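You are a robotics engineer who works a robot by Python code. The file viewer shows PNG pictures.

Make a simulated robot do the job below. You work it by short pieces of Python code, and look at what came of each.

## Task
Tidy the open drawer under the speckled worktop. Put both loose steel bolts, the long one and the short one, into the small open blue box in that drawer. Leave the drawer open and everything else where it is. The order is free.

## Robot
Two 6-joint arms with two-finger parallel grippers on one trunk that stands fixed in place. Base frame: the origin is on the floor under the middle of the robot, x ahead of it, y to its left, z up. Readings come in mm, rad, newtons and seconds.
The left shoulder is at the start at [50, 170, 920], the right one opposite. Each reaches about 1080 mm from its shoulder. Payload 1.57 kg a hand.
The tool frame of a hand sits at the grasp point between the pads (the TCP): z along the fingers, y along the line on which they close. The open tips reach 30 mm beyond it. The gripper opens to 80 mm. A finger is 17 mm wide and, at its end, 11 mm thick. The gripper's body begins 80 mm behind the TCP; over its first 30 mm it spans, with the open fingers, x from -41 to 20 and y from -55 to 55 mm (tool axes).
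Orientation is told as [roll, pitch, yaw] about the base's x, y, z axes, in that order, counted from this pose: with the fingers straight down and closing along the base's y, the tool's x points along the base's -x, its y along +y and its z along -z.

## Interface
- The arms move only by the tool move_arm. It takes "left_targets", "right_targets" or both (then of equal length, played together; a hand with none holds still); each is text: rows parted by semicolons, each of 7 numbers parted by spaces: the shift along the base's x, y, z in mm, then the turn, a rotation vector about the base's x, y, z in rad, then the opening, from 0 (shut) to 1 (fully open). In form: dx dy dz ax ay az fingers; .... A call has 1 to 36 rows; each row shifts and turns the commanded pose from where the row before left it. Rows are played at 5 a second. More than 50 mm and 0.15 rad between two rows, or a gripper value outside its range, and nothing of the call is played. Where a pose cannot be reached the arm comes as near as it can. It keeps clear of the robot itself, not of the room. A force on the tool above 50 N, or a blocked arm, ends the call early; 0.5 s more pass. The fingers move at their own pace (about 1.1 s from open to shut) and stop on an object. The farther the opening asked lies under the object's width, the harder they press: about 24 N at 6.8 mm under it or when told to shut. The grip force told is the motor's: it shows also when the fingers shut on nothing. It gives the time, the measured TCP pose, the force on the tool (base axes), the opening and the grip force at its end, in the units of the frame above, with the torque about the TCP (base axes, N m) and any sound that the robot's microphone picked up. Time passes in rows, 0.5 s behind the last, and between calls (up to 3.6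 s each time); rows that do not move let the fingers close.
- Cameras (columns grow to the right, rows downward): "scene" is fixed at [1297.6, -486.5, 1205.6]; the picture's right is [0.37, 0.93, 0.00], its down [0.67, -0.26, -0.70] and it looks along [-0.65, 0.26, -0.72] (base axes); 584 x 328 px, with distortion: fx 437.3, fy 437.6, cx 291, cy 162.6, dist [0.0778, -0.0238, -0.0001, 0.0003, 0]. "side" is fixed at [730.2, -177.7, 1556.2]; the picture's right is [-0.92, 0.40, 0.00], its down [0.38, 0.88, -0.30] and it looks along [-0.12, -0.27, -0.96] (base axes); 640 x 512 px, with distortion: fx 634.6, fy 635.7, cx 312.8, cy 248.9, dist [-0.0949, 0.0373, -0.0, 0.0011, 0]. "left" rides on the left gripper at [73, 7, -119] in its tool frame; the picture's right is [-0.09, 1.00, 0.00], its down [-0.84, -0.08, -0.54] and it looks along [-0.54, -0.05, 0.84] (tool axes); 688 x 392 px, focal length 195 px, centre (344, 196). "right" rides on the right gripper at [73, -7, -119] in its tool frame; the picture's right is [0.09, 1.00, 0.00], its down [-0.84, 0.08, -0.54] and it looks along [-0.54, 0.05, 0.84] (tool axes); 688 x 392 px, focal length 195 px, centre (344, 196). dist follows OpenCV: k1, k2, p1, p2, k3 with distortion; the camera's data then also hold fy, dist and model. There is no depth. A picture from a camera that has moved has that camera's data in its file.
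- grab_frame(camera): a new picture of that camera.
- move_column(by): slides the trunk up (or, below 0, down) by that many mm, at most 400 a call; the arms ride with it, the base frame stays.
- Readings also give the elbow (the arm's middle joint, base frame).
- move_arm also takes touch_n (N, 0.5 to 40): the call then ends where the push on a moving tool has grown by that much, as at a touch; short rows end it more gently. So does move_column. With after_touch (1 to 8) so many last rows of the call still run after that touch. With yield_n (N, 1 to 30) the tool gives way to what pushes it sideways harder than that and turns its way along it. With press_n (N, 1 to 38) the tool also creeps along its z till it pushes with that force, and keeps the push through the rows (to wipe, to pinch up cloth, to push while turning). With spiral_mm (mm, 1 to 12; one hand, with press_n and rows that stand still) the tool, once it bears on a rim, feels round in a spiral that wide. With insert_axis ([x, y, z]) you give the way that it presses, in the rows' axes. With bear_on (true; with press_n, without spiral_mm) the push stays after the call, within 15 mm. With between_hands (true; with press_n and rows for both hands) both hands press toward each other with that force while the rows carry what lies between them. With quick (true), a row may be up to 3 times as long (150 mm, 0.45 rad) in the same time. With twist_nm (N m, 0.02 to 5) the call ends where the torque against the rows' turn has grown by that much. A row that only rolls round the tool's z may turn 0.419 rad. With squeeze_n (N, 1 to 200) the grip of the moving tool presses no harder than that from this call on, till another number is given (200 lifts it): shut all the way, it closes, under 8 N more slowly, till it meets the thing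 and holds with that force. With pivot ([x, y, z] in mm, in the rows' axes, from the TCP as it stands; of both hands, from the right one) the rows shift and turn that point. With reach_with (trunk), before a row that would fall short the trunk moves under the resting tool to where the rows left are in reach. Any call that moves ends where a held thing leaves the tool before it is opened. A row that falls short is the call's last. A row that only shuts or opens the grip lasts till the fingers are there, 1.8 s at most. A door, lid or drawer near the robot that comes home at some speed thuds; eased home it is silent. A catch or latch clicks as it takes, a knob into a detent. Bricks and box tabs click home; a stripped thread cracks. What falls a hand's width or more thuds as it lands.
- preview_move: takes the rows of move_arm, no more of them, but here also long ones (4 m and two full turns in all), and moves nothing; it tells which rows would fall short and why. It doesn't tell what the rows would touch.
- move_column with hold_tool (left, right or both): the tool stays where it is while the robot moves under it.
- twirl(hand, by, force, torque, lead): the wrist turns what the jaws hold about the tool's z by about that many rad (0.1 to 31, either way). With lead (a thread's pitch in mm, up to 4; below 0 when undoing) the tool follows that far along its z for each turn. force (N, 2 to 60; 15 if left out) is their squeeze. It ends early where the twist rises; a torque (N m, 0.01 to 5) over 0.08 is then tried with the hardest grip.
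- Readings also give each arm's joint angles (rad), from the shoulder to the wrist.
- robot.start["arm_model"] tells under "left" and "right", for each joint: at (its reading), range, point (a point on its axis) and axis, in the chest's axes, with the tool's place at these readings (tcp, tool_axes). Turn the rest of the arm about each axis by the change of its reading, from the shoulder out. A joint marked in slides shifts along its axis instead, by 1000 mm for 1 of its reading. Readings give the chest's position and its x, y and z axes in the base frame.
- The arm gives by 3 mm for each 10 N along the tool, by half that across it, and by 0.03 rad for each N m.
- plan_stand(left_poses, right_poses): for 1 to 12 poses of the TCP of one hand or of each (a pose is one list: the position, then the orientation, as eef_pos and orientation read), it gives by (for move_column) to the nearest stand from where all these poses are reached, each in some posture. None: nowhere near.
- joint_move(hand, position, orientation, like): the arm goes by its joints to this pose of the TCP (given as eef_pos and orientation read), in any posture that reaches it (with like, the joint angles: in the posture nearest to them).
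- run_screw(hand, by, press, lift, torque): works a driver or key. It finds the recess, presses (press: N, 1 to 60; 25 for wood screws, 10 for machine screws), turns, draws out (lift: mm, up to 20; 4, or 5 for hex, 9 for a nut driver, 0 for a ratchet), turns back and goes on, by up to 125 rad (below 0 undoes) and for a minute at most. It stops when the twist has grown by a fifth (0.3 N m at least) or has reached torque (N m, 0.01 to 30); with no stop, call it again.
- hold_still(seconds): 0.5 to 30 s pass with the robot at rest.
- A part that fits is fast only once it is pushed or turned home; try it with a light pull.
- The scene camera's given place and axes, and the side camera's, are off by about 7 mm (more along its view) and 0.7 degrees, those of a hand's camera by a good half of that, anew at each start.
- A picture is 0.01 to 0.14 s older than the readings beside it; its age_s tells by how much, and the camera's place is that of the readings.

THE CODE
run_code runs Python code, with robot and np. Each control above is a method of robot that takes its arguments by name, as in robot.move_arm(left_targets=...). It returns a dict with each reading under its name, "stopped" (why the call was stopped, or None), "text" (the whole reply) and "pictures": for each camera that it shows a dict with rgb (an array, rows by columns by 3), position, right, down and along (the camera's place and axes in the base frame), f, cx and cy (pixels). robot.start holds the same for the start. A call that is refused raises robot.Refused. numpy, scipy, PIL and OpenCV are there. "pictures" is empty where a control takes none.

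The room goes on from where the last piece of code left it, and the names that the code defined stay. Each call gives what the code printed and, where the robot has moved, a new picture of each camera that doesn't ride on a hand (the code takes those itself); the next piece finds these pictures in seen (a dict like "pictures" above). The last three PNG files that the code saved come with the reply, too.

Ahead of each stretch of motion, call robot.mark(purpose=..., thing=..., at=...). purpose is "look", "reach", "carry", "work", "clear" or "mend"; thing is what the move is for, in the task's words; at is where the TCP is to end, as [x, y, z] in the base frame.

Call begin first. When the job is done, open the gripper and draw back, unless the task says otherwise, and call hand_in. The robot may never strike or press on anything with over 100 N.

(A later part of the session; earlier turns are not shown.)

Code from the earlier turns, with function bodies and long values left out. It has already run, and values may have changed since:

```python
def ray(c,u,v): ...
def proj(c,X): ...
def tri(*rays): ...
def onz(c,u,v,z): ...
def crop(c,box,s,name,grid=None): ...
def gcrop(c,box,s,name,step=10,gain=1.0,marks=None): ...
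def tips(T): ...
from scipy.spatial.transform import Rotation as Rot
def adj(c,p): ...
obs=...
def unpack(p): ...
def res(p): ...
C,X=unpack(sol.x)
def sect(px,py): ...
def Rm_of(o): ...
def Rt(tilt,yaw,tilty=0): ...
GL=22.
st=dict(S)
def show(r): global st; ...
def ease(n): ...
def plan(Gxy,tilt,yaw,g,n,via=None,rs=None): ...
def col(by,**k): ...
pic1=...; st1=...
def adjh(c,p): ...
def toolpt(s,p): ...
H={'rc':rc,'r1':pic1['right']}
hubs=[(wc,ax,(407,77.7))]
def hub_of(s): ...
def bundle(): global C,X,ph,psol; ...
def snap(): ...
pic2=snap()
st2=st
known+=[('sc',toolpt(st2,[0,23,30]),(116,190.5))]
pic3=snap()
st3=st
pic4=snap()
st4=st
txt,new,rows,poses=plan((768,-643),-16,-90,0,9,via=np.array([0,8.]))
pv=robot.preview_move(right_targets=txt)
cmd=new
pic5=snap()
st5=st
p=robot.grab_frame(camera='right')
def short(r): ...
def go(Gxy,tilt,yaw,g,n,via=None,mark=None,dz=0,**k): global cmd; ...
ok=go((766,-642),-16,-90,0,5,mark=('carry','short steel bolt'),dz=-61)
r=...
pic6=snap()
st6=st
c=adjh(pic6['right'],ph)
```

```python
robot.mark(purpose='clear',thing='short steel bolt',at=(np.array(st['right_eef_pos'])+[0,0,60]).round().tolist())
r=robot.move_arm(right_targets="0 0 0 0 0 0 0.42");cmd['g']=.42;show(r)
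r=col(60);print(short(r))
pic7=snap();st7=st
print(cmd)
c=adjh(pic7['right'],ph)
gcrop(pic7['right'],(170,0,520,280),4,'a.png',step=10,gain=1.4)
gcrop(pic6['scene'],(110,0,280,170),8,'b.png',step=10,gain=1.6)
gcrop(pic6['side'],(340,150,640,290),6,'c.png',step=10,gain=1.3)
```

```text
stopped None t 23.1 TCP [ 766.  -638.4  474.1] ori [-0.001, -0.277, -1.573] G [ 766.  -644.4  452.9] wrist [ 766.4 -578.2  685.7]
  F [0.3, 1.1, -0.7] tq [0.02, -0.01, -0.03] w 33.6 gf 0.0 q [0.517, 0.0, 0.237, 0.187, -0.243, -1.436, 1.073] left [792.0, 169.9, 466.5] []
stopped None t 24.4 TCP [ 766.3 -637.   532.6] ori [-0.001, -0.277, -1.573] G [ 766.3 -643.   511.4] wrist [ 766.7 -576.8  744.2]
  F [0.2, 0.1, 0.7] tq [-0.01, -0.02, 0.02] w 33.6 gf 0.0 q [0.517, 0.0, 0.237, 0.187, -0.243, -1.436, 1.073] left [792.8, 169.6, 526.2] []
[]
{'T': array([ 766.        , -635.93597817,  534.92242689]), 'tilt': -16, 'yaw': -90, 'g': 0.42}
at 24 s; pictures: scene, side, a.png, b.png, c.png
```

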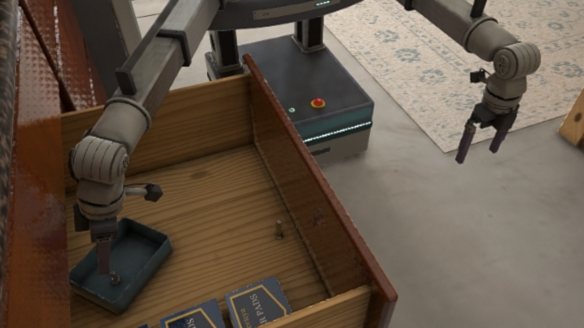

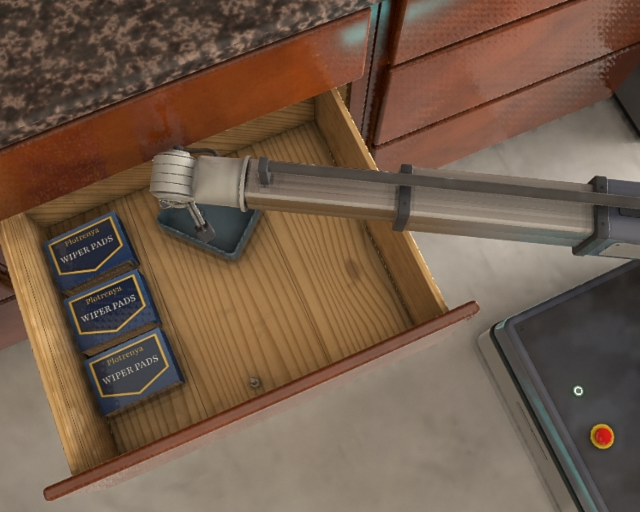

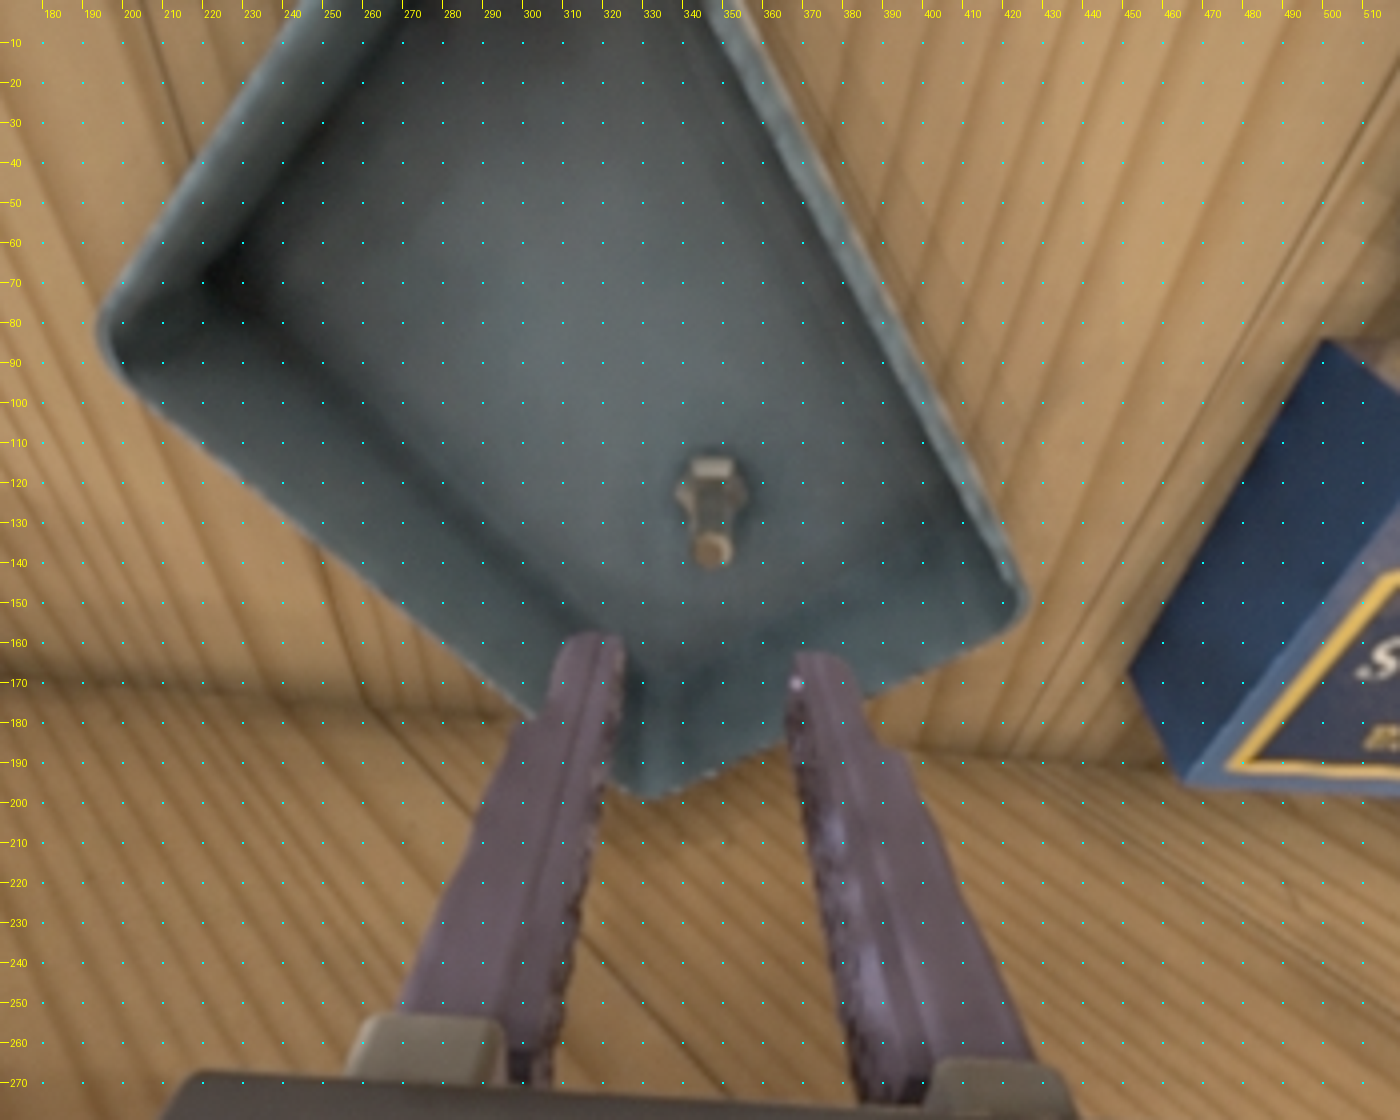

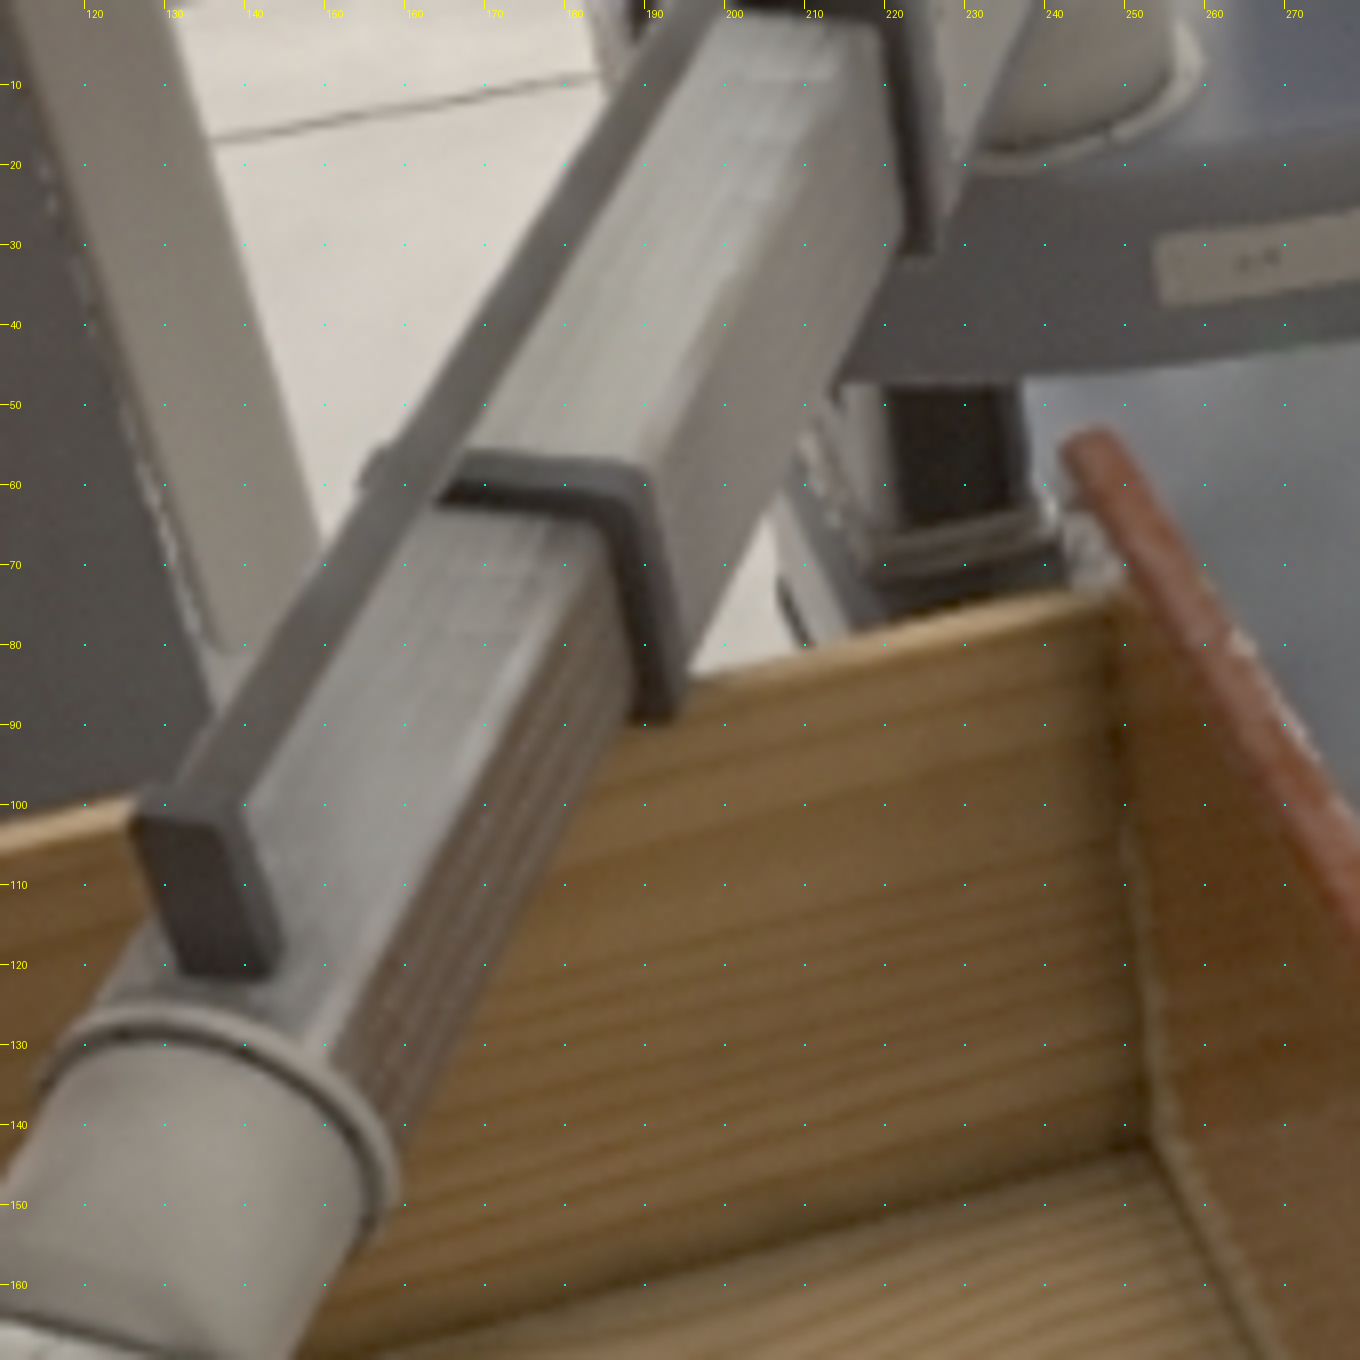

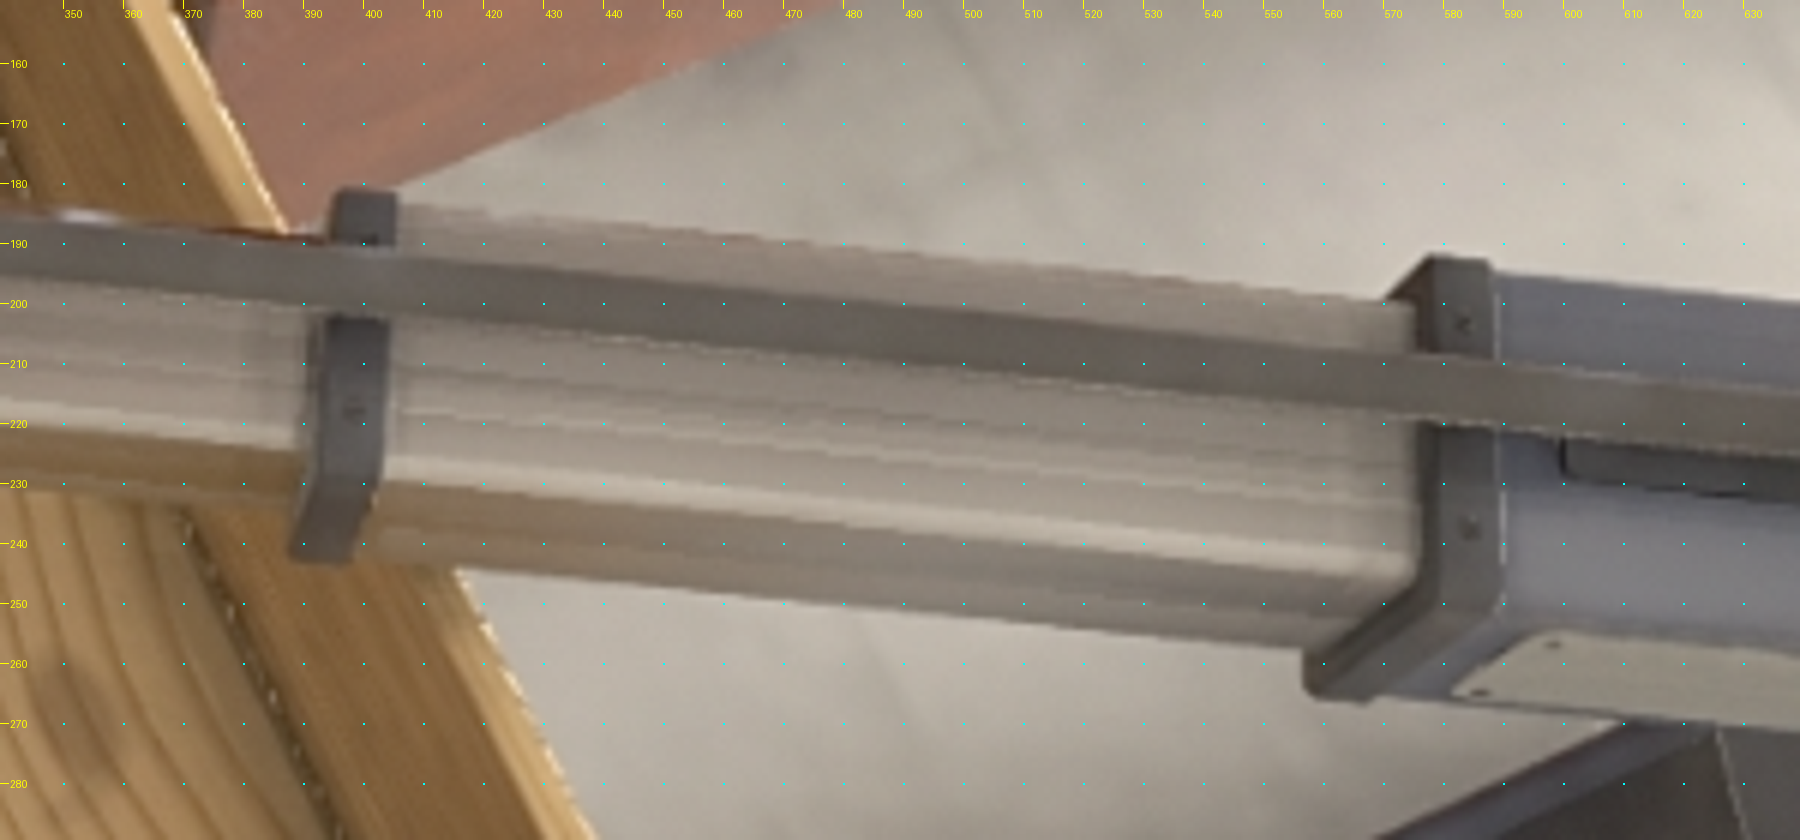

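```python
q1=.517;u=np.array([np.cos(q1),-np.sin(q1),0]);n=np.array([np.sin(q1),np.cos(q1),0]);o0=np.array([50,-170,685.7])
for uv,s in[((190.5,89.7),517),((175,59.8),517),((193.8,88),517),((155,60),517),((224,31.3),263)]:
    o,d=ray(C['sc'],*uv);t=(s-(o-o0)@u)/(d@u);p=o+t*d-o0;print(uv,round(p@n,1),round(p[2],1))
print(tri(ray(C['sc'],193.2,89.3),ray(C['sd'],388,242.3))[0]-o0)
def handpts(g):
    pts=[]
    for x in(-43,20):
        for y in(-55,55):
            for z in(-80,-135): pts.append((x,y,z,0))
    for z in(-140,-170,-195): pts.append((0,0,z,35))
    pts+=[(0,0,-220,48),(78,-7,-127,20)]
    for x in(-8.5,8.5):
        for y in(-1,1):
            for z in(30,-70): pts.append((x,y*(g*40+14),z,0))
    return np.array(pts,float)
def clear(W,Rn,g):
    hp=handpts(g);p=W+220*Rn[:,2]+hp[:,:3]@Rn.T;rr=hp[:,3]
    fr=np.hypot(np.maximum(-268-p[:,1],0),np.maximum(p[:,2]-665,0))-rr
    cab=np.hypot(np.maximum(p[:,1]+645,0),np.maximum(665-p[:,2],0))-rr
    return round(fr.min()),round(cab.min()),round((p[:,2]-rr).min())
def plan(Gxy,tilt,yaw,g,n,via=None,yawspan=(0,0)):
    Ra=Rt(cmd['tilt'],cmd['yaw']);W0=cmd['T']-220*Ra[:,2];Rb=Rt(tilt,yaw)
    W1=np.r_[np.array(Gxy)-(220+GL)*Rb[:2,2],W0[2]]
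    rows=[];T=cmd['T'].copy();Rp=Ra;poses=[]
    sy=np.r_[np.zeros(yawspan[0]),ease(n-sum(yawspan)),np.ones(yawspan[1])]
    for s,s2 in zip(ease(n),sy):
        W=W0+(W1-W0)*s
        if via is not None: W=W+np.r_[via,0]*4*s*(1-s)
        Rn=Rt(cmd['tilt']+(tilt-cmd['tilt'])*s,cmd['yaw']+(yaw-cmd['yaw'])*s2)
        Tn=W+220*Rn[:,2]
        rows.append(np.r_[Tn-T,Rot.from_matrix(Rn@Rp.T).as_rotvec(),cmd['g']+(g-cmd['g'])*s]);T=Tn;Rp=Rn;poses.append((W,Rn))
    rows=np.array(rows)
    txt='; '.join(' '.join('%.4f'%v for v in r) for r in rows)
    return txt,dict(T=T,tilt=tilt,yaw=yaw,g=g),rows,poses
cmd['T']=np.array([766.3,-637.5,533.5])
txt,new,rows,poses=plan((786.6,-312),10,90,.45,26,yawspan=(0,2))
print([clear(W,Rn,.45) for W,Rn in poses]);print(np.linalg.norm(rows[:,3:6],axis=1).max(),new)
print(robot.preview_move(right_targets=txt)['text'])
```

```text
(190.5, 89.7) 26.2 -35.8
(175, 59.8) 7.4 35.7
(193.8, 88) 34.4 -30.6
(155, 60) -35.0 31.5
(224, 31.3) 37.0 -40.5
[ 464.84944571 -226.54804765  -34.99867259]
[(236, 4, 502), (230, 7, 500), (222, 11, 498), (215, 17, 497), (210, 24, 495), (206, 32, 494), (203, 41, 493), (200, 52, 493), (188, 64, 493), (176, 78, 493), (167, 93, 493), (158, 109, 493), (141, 118, 494), (126, 128, 494), (112, 138, 495), (99, 140, 495), (87, 143, 494), (77, 147, 494), (67, 153, 494), (59, 159, 494), (53, 168, 495), (47, 178, 495), (40, 189, 496), (31, 200, 497), (23, 208, 497), (19, 212, 497)]
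0.14404387977469355 {'T': array([ 786.6       , -315.82025991,  528.31986744]), 'tilt': 10, 'yaw': 90, 'g': 0.45}
every row is in reach
at 24 s; pictures: scene, side
```

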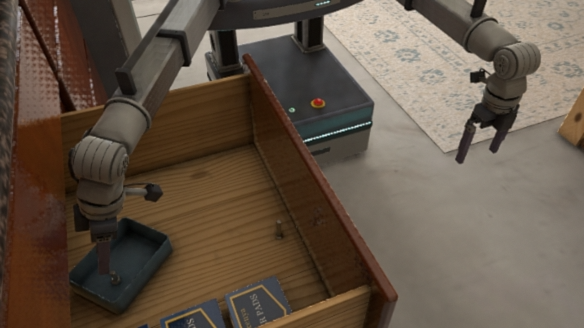

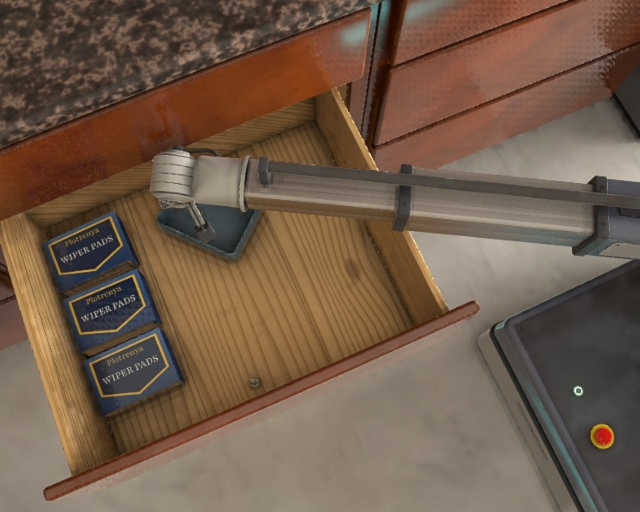

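```python
robot.mark(purpose='reach',thing='long steel bolt',at=(new['T']+[0,0,-34]).round().tolist())
r=robot.move_arm(right_targets=txt);cmd=new;show(r);print(short(r))
pic8=snap();st8=st
c=adjh(pic8['right'],ph)
gcrop(pic8['right'],(250,90,450,260),7,'a.png',step=10,gain=1.4,marks=proj(c,np.array([X['lh'],X['lt']])))
gcrop(pic8['scene'],(200,0,400,260),5,'b.png',step=10,gain=1.6)
gcrop(pic8['right'],(0,0,688,392),2,'c.png',step=20,gain=1.4)
```

```text
stopped None t 30.0 TCP [ 787.5 -317.2  528.6] ori [0.004, -0.173, 1.569] G [ 787.4 -313.4  506.9] wrist [ 788.3 -355.1  745.3]
  F [-0.1, -0.9, -0.2] tq [-0.02, -0.01, 0.03] w 35.6 gf 0.0 q [0.246, 0.0, 0.201, 0.157, 0.168, -1.616, -1.812] left [792.2, 169.0, 526.7] []
[]
at 30 s; pictures: scene, side, a.png, b.png, c.png
```

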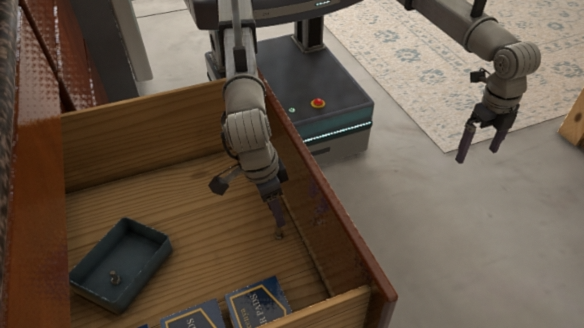

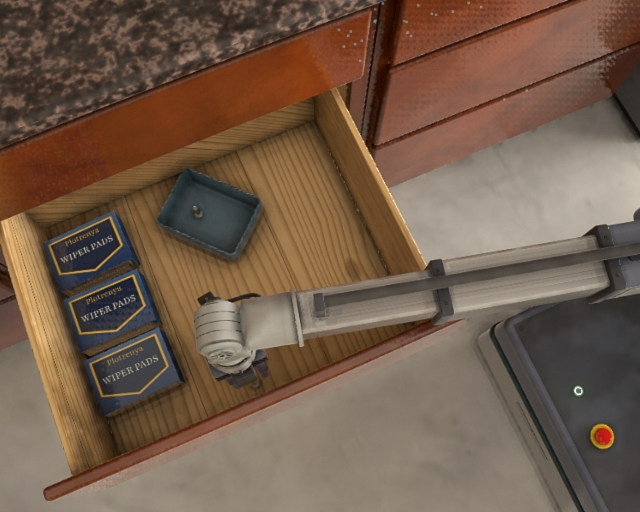

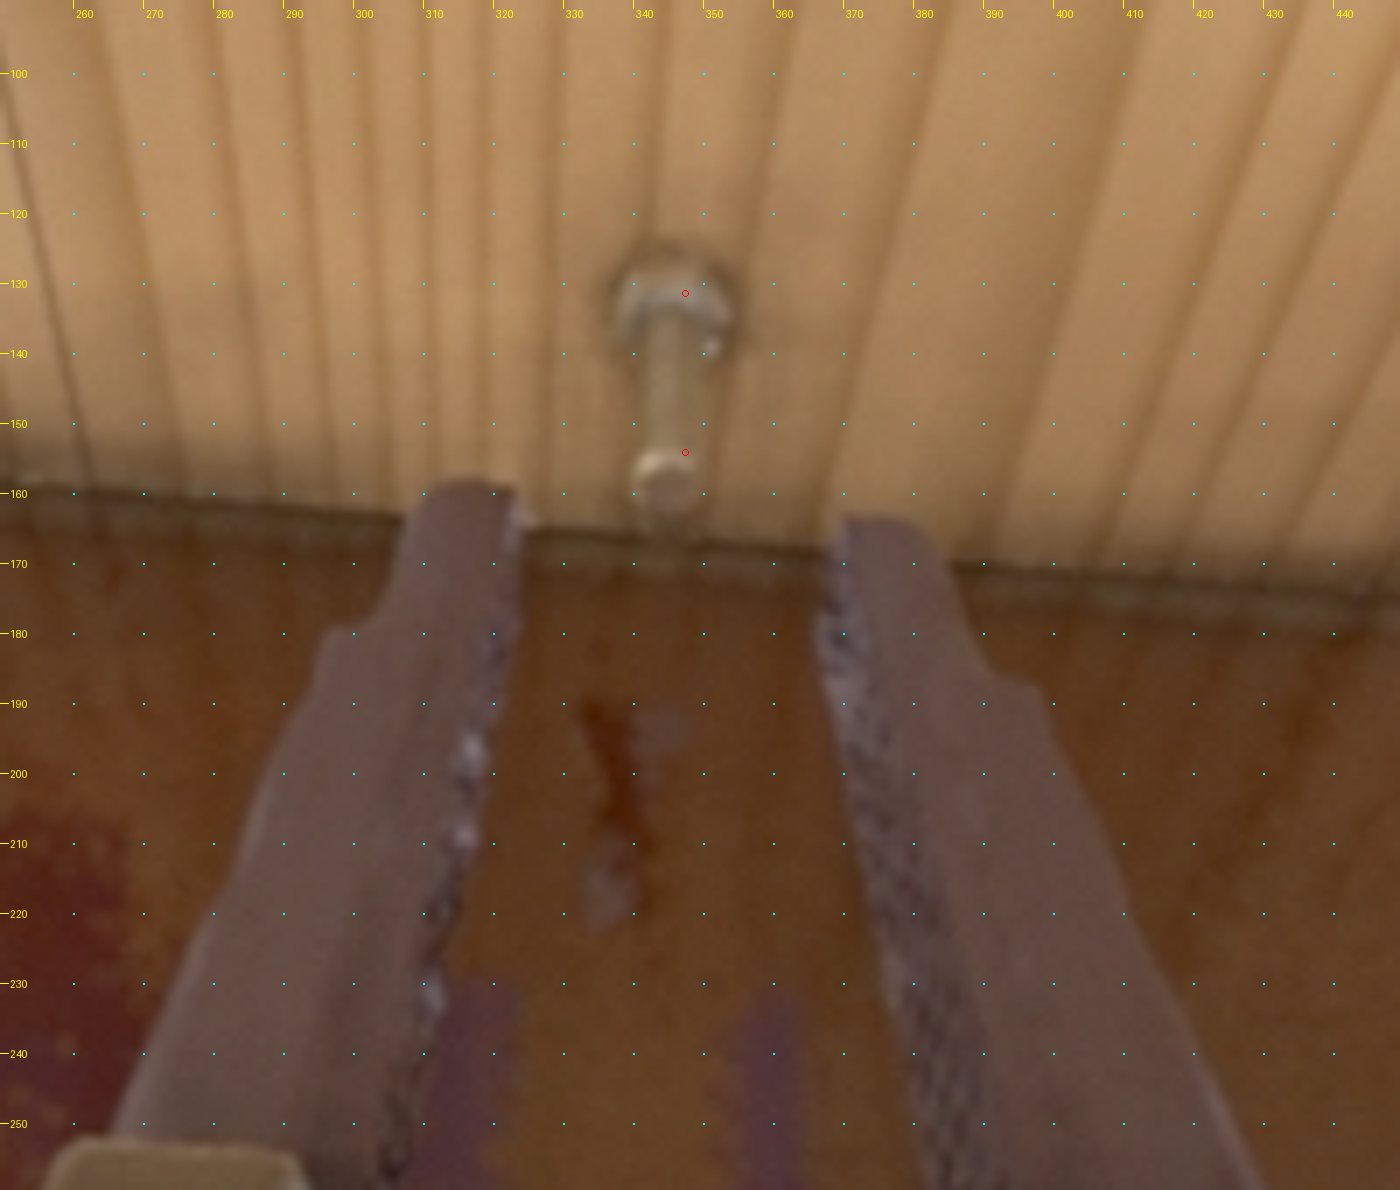

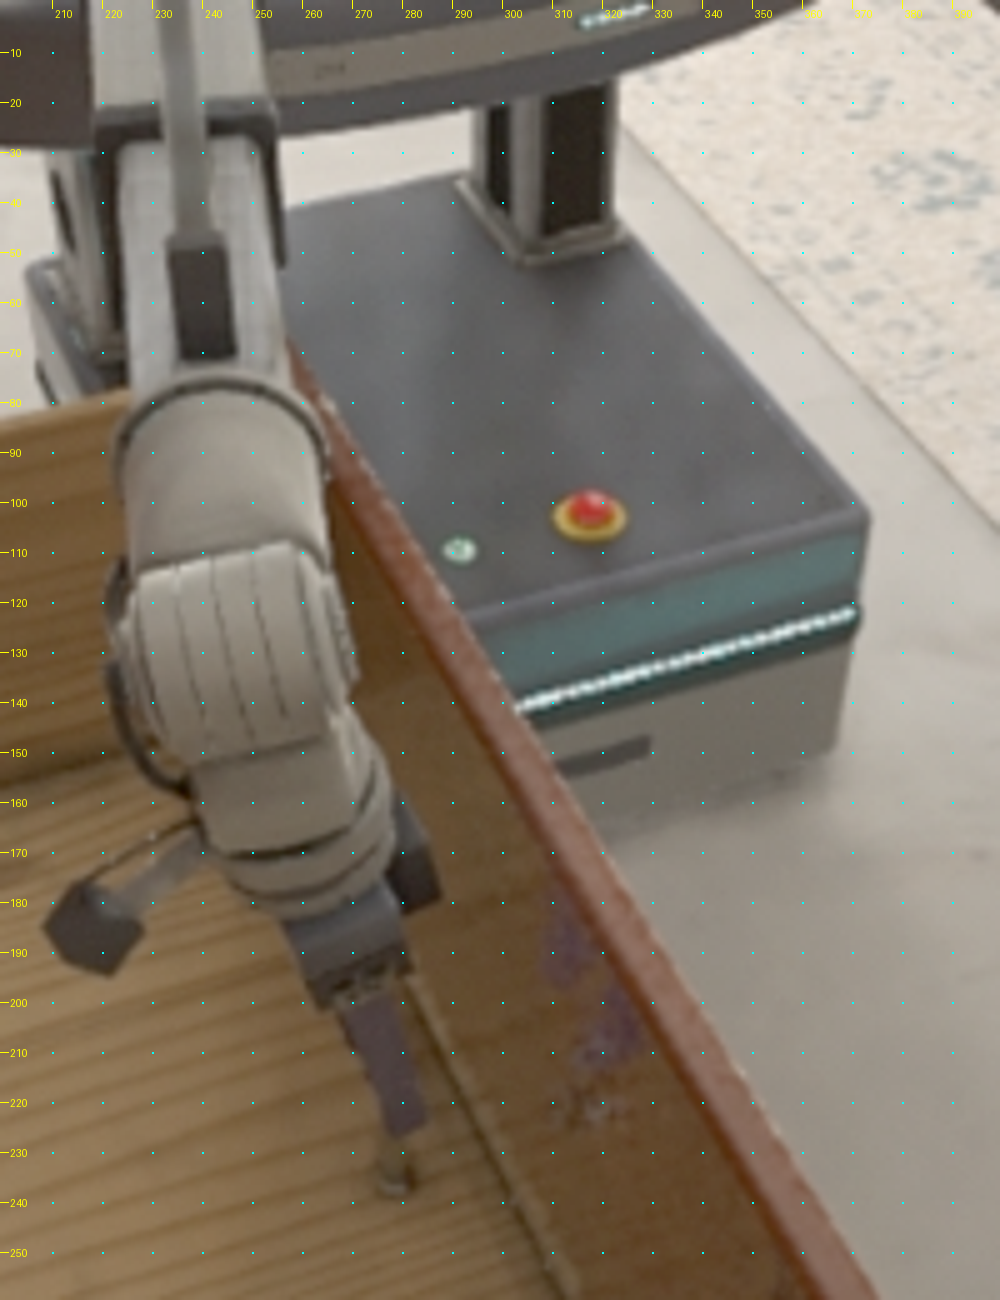

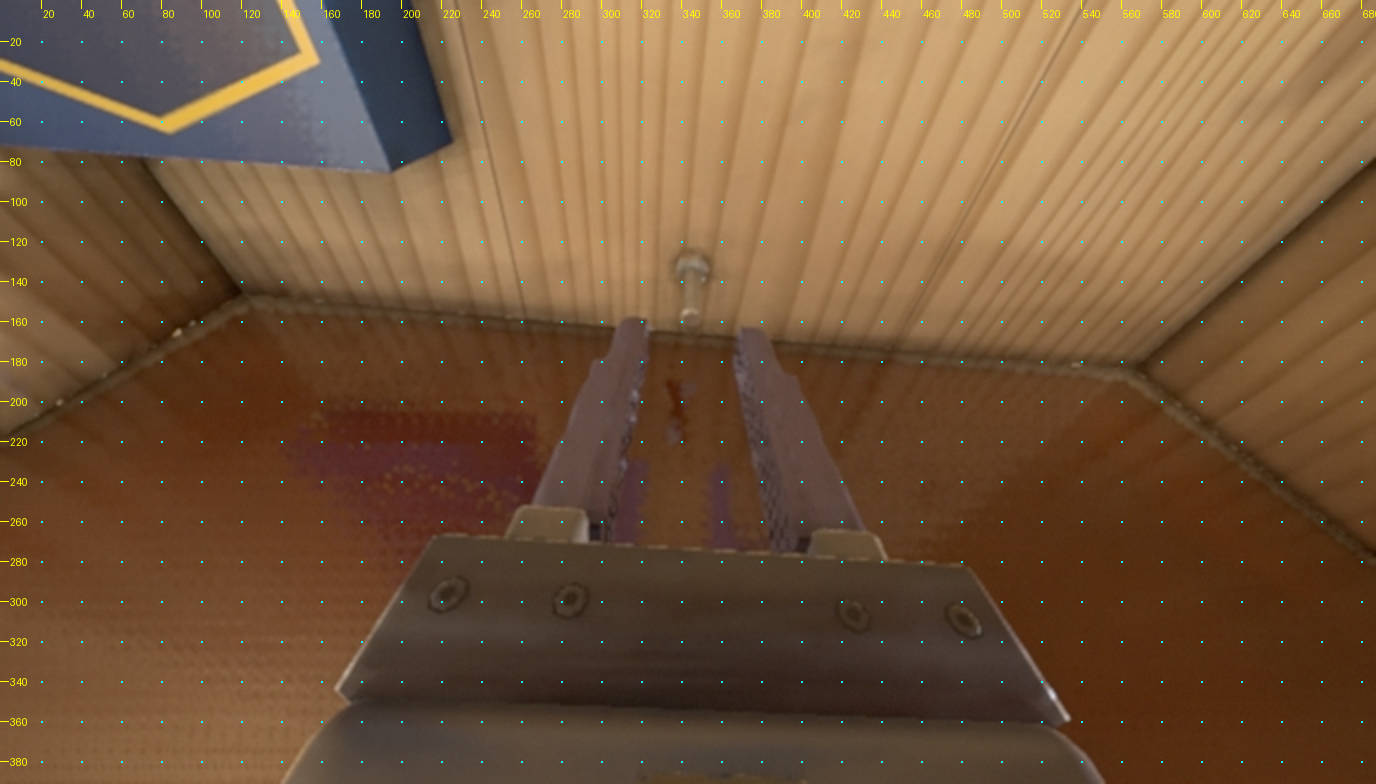

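```python
H['r8']=pic8['right'];H['r7']=pic7['right']
obs['lh']['r8']=(345.3,135);obs['lt']['r8']=(344.5,158.5)
for k in('d1','d2','d3','d4'): obs.pop(k)
obs['d1']=dict(sc=(124.5,217.3),sd=(258.5,199),r7=(195.5,82))
obs['d2']=dict(sc=(166.7,235.3),sd=(232,253.5))
obs['d3']=dict(sc=(113,301.7),sd=(157,220),r7=(425,151))
obs['d4']=dict(sd=(186,168.5),r7=(331.5,198.5))
obs['sb']=dict(r7=(347,137.3),sc=(111.3,272.5),sd=(194,207.7))
known+=[('sc',toolpt(st8,[0,-23,30]),(281,225))]
hubs.append((*hub_of(st8),(228,358)))
gcrop(pic8['side'],(180,280,300,410),8,'a.png',step=10,gain=1.3)
gcrop(pic8['scene'],(90,255,140,300),12,'b.png',step=10,gain=1.6)
bundle()
print(pic8['right']['position'],toolpt(st8,[73,-7,-119]))
c=adjh(pic8['right'],ph)
print('tip by hand cam',onz(c,344.5,158.5,479),'head',onz(c,345.3,135,433.3),'front foot',onz(c,345,165.5,426))
```

```text
[[ 7.8671  3.5672  4.949  -0.0065  0.0041 -0.005 ]
 [ 1.156  -1.0613 -3.0108  0.0036 -0.0039 -0.0021]
 [-1.652   2.479   6.5532 -0.0048 -0.     -0.0025]] 36.60117917438332 48.84930305282242
sh [ 569.8 -653.3  434.4] {'sc': [-0.4, -0.1], 'sd': [0.0, 0.8], 'r1': [-0.2, 0.2], 'r2': [-0.3, 0.1]}
st [ 569.7 -653.3  459.3] {'sc': [-0.4, -0.2], 'sd': [-0.2, 0.4], 'r1': [-0.4, -0.0], 'r2': [0.3, -0.1]}
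lh [ 788.1 -309.6  434.3] {'sc': [0.9, -0.7], 'sd': [-0.2, 0.4], 'rc': [0.5, 0.3], 'r8': [0.2, -1.1]}
lt [ 788.1 -309.5  482.2] {'sc': [0.5, -0.3], 'sd': [-1.1, -0.1], 'r8': [0.5, -0.3]}
c1 [ 601.  -577.5  477. ] {'sc': [-1.0, 0.1], 'sd': [-0.2, 0.0], 'r1': [-0.1, -0.8]}
c2 [ 682.2 -503.4  476.9] {'sc': [0.3, 0.8], 'sd': [0.6, -0.8], 'rc': [0.4, 1.2]}
c3 [ 784.2 -616.9  477. ] {'sc': [-0.3, -0.0], 'sd': [0.1, 0.8], 'rc': [0.3, 0.6], 'r1': [-0.5, 0.3]}
c4 [ 701.9 -691.4  476.8] {'sc': [-0.5, -0.1], 'sd': [0.2, 0.6], 'r1': [0.1, 0.1]}
knot [ 544.7 -426.5  426.8] {'sc': [1.4, -0.1], 'sd': [-0.2, -0.7]}
fn [ 445.  -256.7  665.6] {'sc': [-0.1, -0.6], 'sd': [-0.2, 0.2], 'rc': [-0.1, -0.2]}
ff [1091.4 -257.2  665.6] {'sc': [-0.2, 0.0], 'sd': [-0.0, 0.1]}
wi [ 489.8 -265.8  635.8] {'sc': [0.2, -0.2], 'rc': [-0.3, -0.2]}
wo [ 478.9 -265.9  635.6] {'sc': [-0.4, 0.8], 'rc': [0.5, 0.2]}
ud [ 444.8 -647.3  686.2] {'sc': [-0.6, 3.0], 'sd': [0.0, -1.0], 'rc': [0.2, 0.5], 'r1': [-1.0, -0.4]}
es [204.7  50.  266.1] {'sc': [0.5, 0.0], 'sd': [0.0, -0.3]}
gb [204.4 -48.2 260.6] {'sc': [0.2, 0.0], 'sd': [0.0, -0.1]}
pk [ 908.9 -387.2  476.6] {'sc': [1.4, 0.5], 'sd': [0.4, -1.0]}
pk2 [ 908.1 -448.5  476.3] {'sc': [-0.0, -0.4], 'sd': [-0.4, 0.0]}
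bk [ 489.3 -735.7  427. ] {'sd': [0.2, -0.8], 'r1': [1.0, -1.2]}
seam [ 654.1 -736.8  427.1] {'sd': [-0.2, 0.4], 'r1': [-0.8, 0.2]}
d1 [ 655.1 -601.4  477.5] {'sc': [0.0, 0.1], 'sd': [0.3, 1.9], 'r7': [-0.1, 0.5]}
d2 [ 736.1 -528.4  480.5] {'sc': [0.5, 0.1], 'sd': [-0.0, -0.4]}
d3 [ 838.3 -641.6  476.4] {'sc': [0.3, 0.1], 'sd': [0.1, 0.6], 'r7': [-0.3, 0.6]}
d4 [ 755.6 -715.4  478.6] {'sd': [-0.6, 0.1], 'r7': [-0.5, -0.1]}
sb [ 767.3 -642.4  463.7] {'r7': [0.4, 0.1], 'sc': [-0.2, -0.0], 'sd': [0.7, 0.0]}
[('sc', [-0.1, 1.6]), ('sc', [-0.8, 2.2]), ('sc', [-0.5, -0.5]), ('sc', [1.2, -0.5]), ('sd', [0.2, -1.5]), ('rc', [1.0, -2.4]), ('rc', [-1.6, -2.9]), ('r1', [0.7, 1.7]), ('r1', [-0.8, 1.7]), ('sc', [-0.3, -1.6]), ('sd', [0.3, -1.7]), ('sc', [-0.2, -1.1]), ('sc', [0.3, -0.6])]
[ 794.5 -409.   634.7] [ 794.8099685  -409.60307195  633.22904308]
tip by hand cam [ 788.37532582 -307.1234802   479.        ] head [ 788.12396119 -307.85499693  433.3       ] front foot [ 784.26822454 -263.84057118  426.        ]
at 30 s; pictures: a.png, b.png
```

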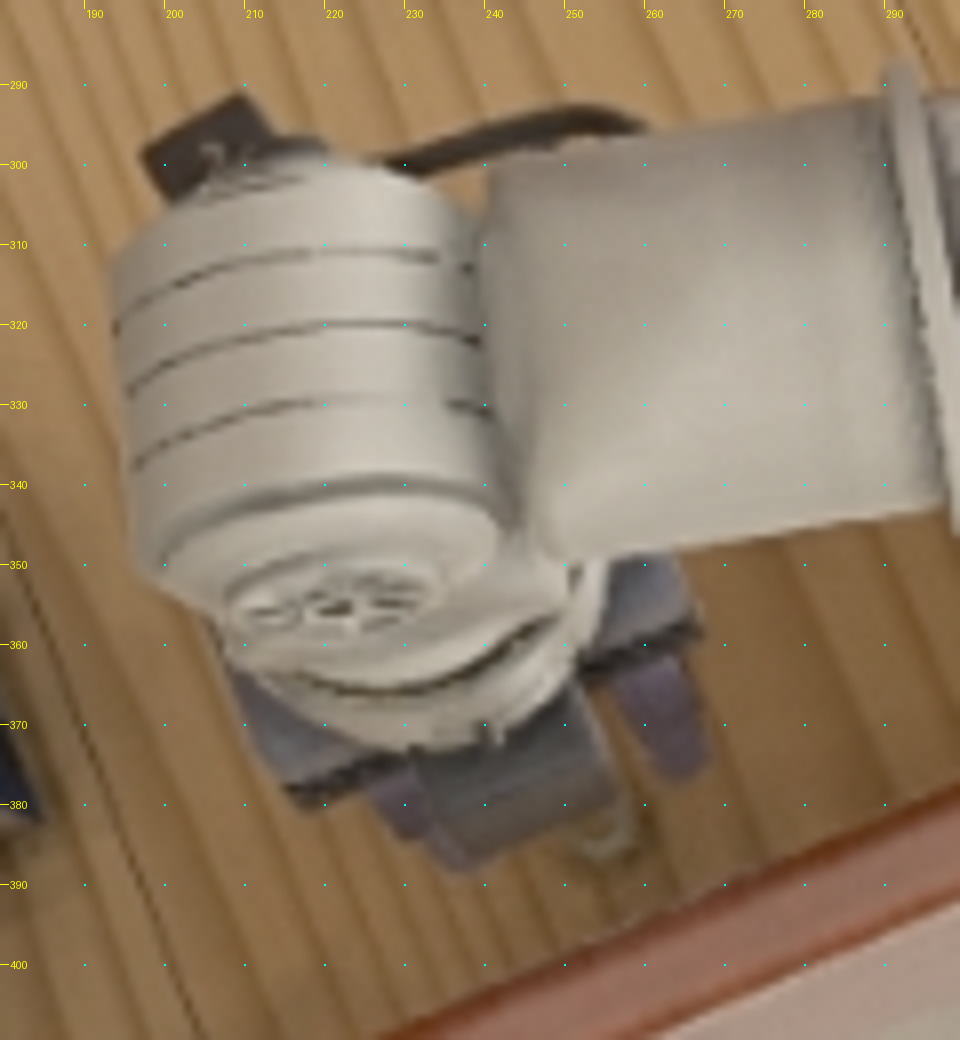

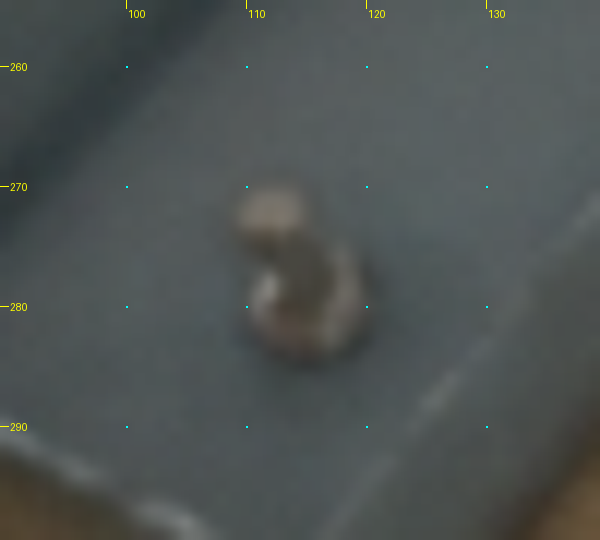

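```python
hubs[-1]=(*hub_of(st8),(221.3,355.5))
import io,contextlib
with contextlib.redirect_stdout(io.StringIO()) as f: bundle()
print(f.getvalue()[:300])
for k in('lh','lt','fn','ff','wi','sb','d1','d2','d3','d4'): print(k,X[k].round(1))
c=adjh(pic8['right'],ph)
print('tip',onz(c,344.5,158.5,X['lt'][2]),'head',onz(c,345.3,135,X['lh'][2]))
# tool pose implied by the camera's given pose
def camB(c): return np.array([c['right'],c['down'],c['along']],float).T
offs=[];
for p,s in[(pic1,st1),(pic2,st2),(pic3,st3),(pic4,st4),(pic5,st5),(pic6,st6),(pic7,st7),(pic8,st8)]:
    Rm=Rm_of(s['right_orientation']);offs.append(Rm.T@(p['right']['position']-np.array(s['right_eef_pos'])))
print(np.round(offs,1),np.mean(offs,0))
Rm=Rm_of(st8['right_orientation']);T8=pic8['right']['position']-Rm@np.mean(offs,0);print('G',T8+GL*Rm[:,2])
```

```text
[[ 7.9617  4.4208  5.251  -0.0067  0.004  -0.0041]
 [-0.0467 -1.0184 -2.2431  0.0039 -0.0045 -0.0007]
 [-1.5939  2.4217  6.3823 -0.005   0.0001 -0.0031]] 35.7873363398778 41.08896904334503
sh [ 569.9 -653.3  434.2] {'sc': [-0.4, -0.0], 'sd': [0.0, 0.8], 'r1': [-0.1, 0.2], 'r2': [-0.3, 0.0]}
st [ 569
lh [ 787.9 -309.4  434.2]
lt [ 787.9 -309.3  481.8]
fn [ 444.6 -256.8  665.7]
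ff [1091.3 -256.5  665.7]
wi [ 489.5 -265.7  635.9]
sb [ 767.4 -642.2  463.7]
d1 [ 655.  -601.4  477.5]
d2 [ 736.1 -528.2  480.4]
d3 [ 838.4 -641.5  476.3]
d4 [ 755.7 -715.1  478.8]
tip [ 788.44465258 -308.9432052   481.79599483] head [ 788.10542416 -308.3411072   434.15893393]
[[  74.8   -6.2 -119.5]
 [  73.3   -6.6 -119.3]
 [  73.3   -5.2 -120. ]
 [  73.8   -6.5 -120.5]
 [  73.7   -6.  -120.9]
 [  73.1   -4.3 -120.3]
 [  72.7   -5.6 -119.9]
 [  72.2   -6.7 -120.3]] [  73.33218017   -5.89442633 -120.08830151]
G [ 788.21097012 -312.29642212  507.38030606]
at 30 s; pictures: none, as the robot has not moved
```

```python
ok=go((787.0,-308.5),10,90,.45,1,mark=('reach','long steel bolt'),dz=-34.5)
if ok: r=col(-34.5,touch_n=6);print(short(r))
pic9=snap();st9=st
c=adjh(pic9['right'],ph)
gcrop(pic9['right'],(270,110,430,250),8,'a.png',step=10,gain=1.4,marks=proj(c,np.array([X['lh'],X['lt'],toolpt(st,[0,0,GL])])))
gcrop(pic9['scene'],(200,0,400,260),5,'b.png',step=10,gain=1.6)
```

```text
every row is in reach 3.5 0.0
stopped None t 30.4 TCP [ 785.8 -313.3  529.2] ori [0.004, -0.173, 1.569] G [ 785.7 -309.5  507.5] wrist [ 786.6 -351.2  745.9]
  F [0.5, 0.5, 1.4] tq [0.01, 0.0, -0.05] w 35.6 gf 0.1 q [0.241, 0.0, 0.201, 0.157, 0.166, -1.614, -1.806] left [792.2, 169.1, 526.7] []
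[]
stopped None t 33.1 TCP [ 786.8 -312.5  493.8] ori [0.004, -0.173, 1.569] G [ 786.7 -308.7  472.1] wrist [ 787.6 -350.4  710.5]
  F [-0.1, 0.6, -1.3] tq [0.0, 0.03, 0.01] w 35.6 gf 0.0 q [0.241, 0.0, 0.201, 0.157, 0.168, -1.614, -1.806] left [793.2, 169.6, 490.8] []
[]
at 33 s; pictures: scene, side, a.png, b.png
```

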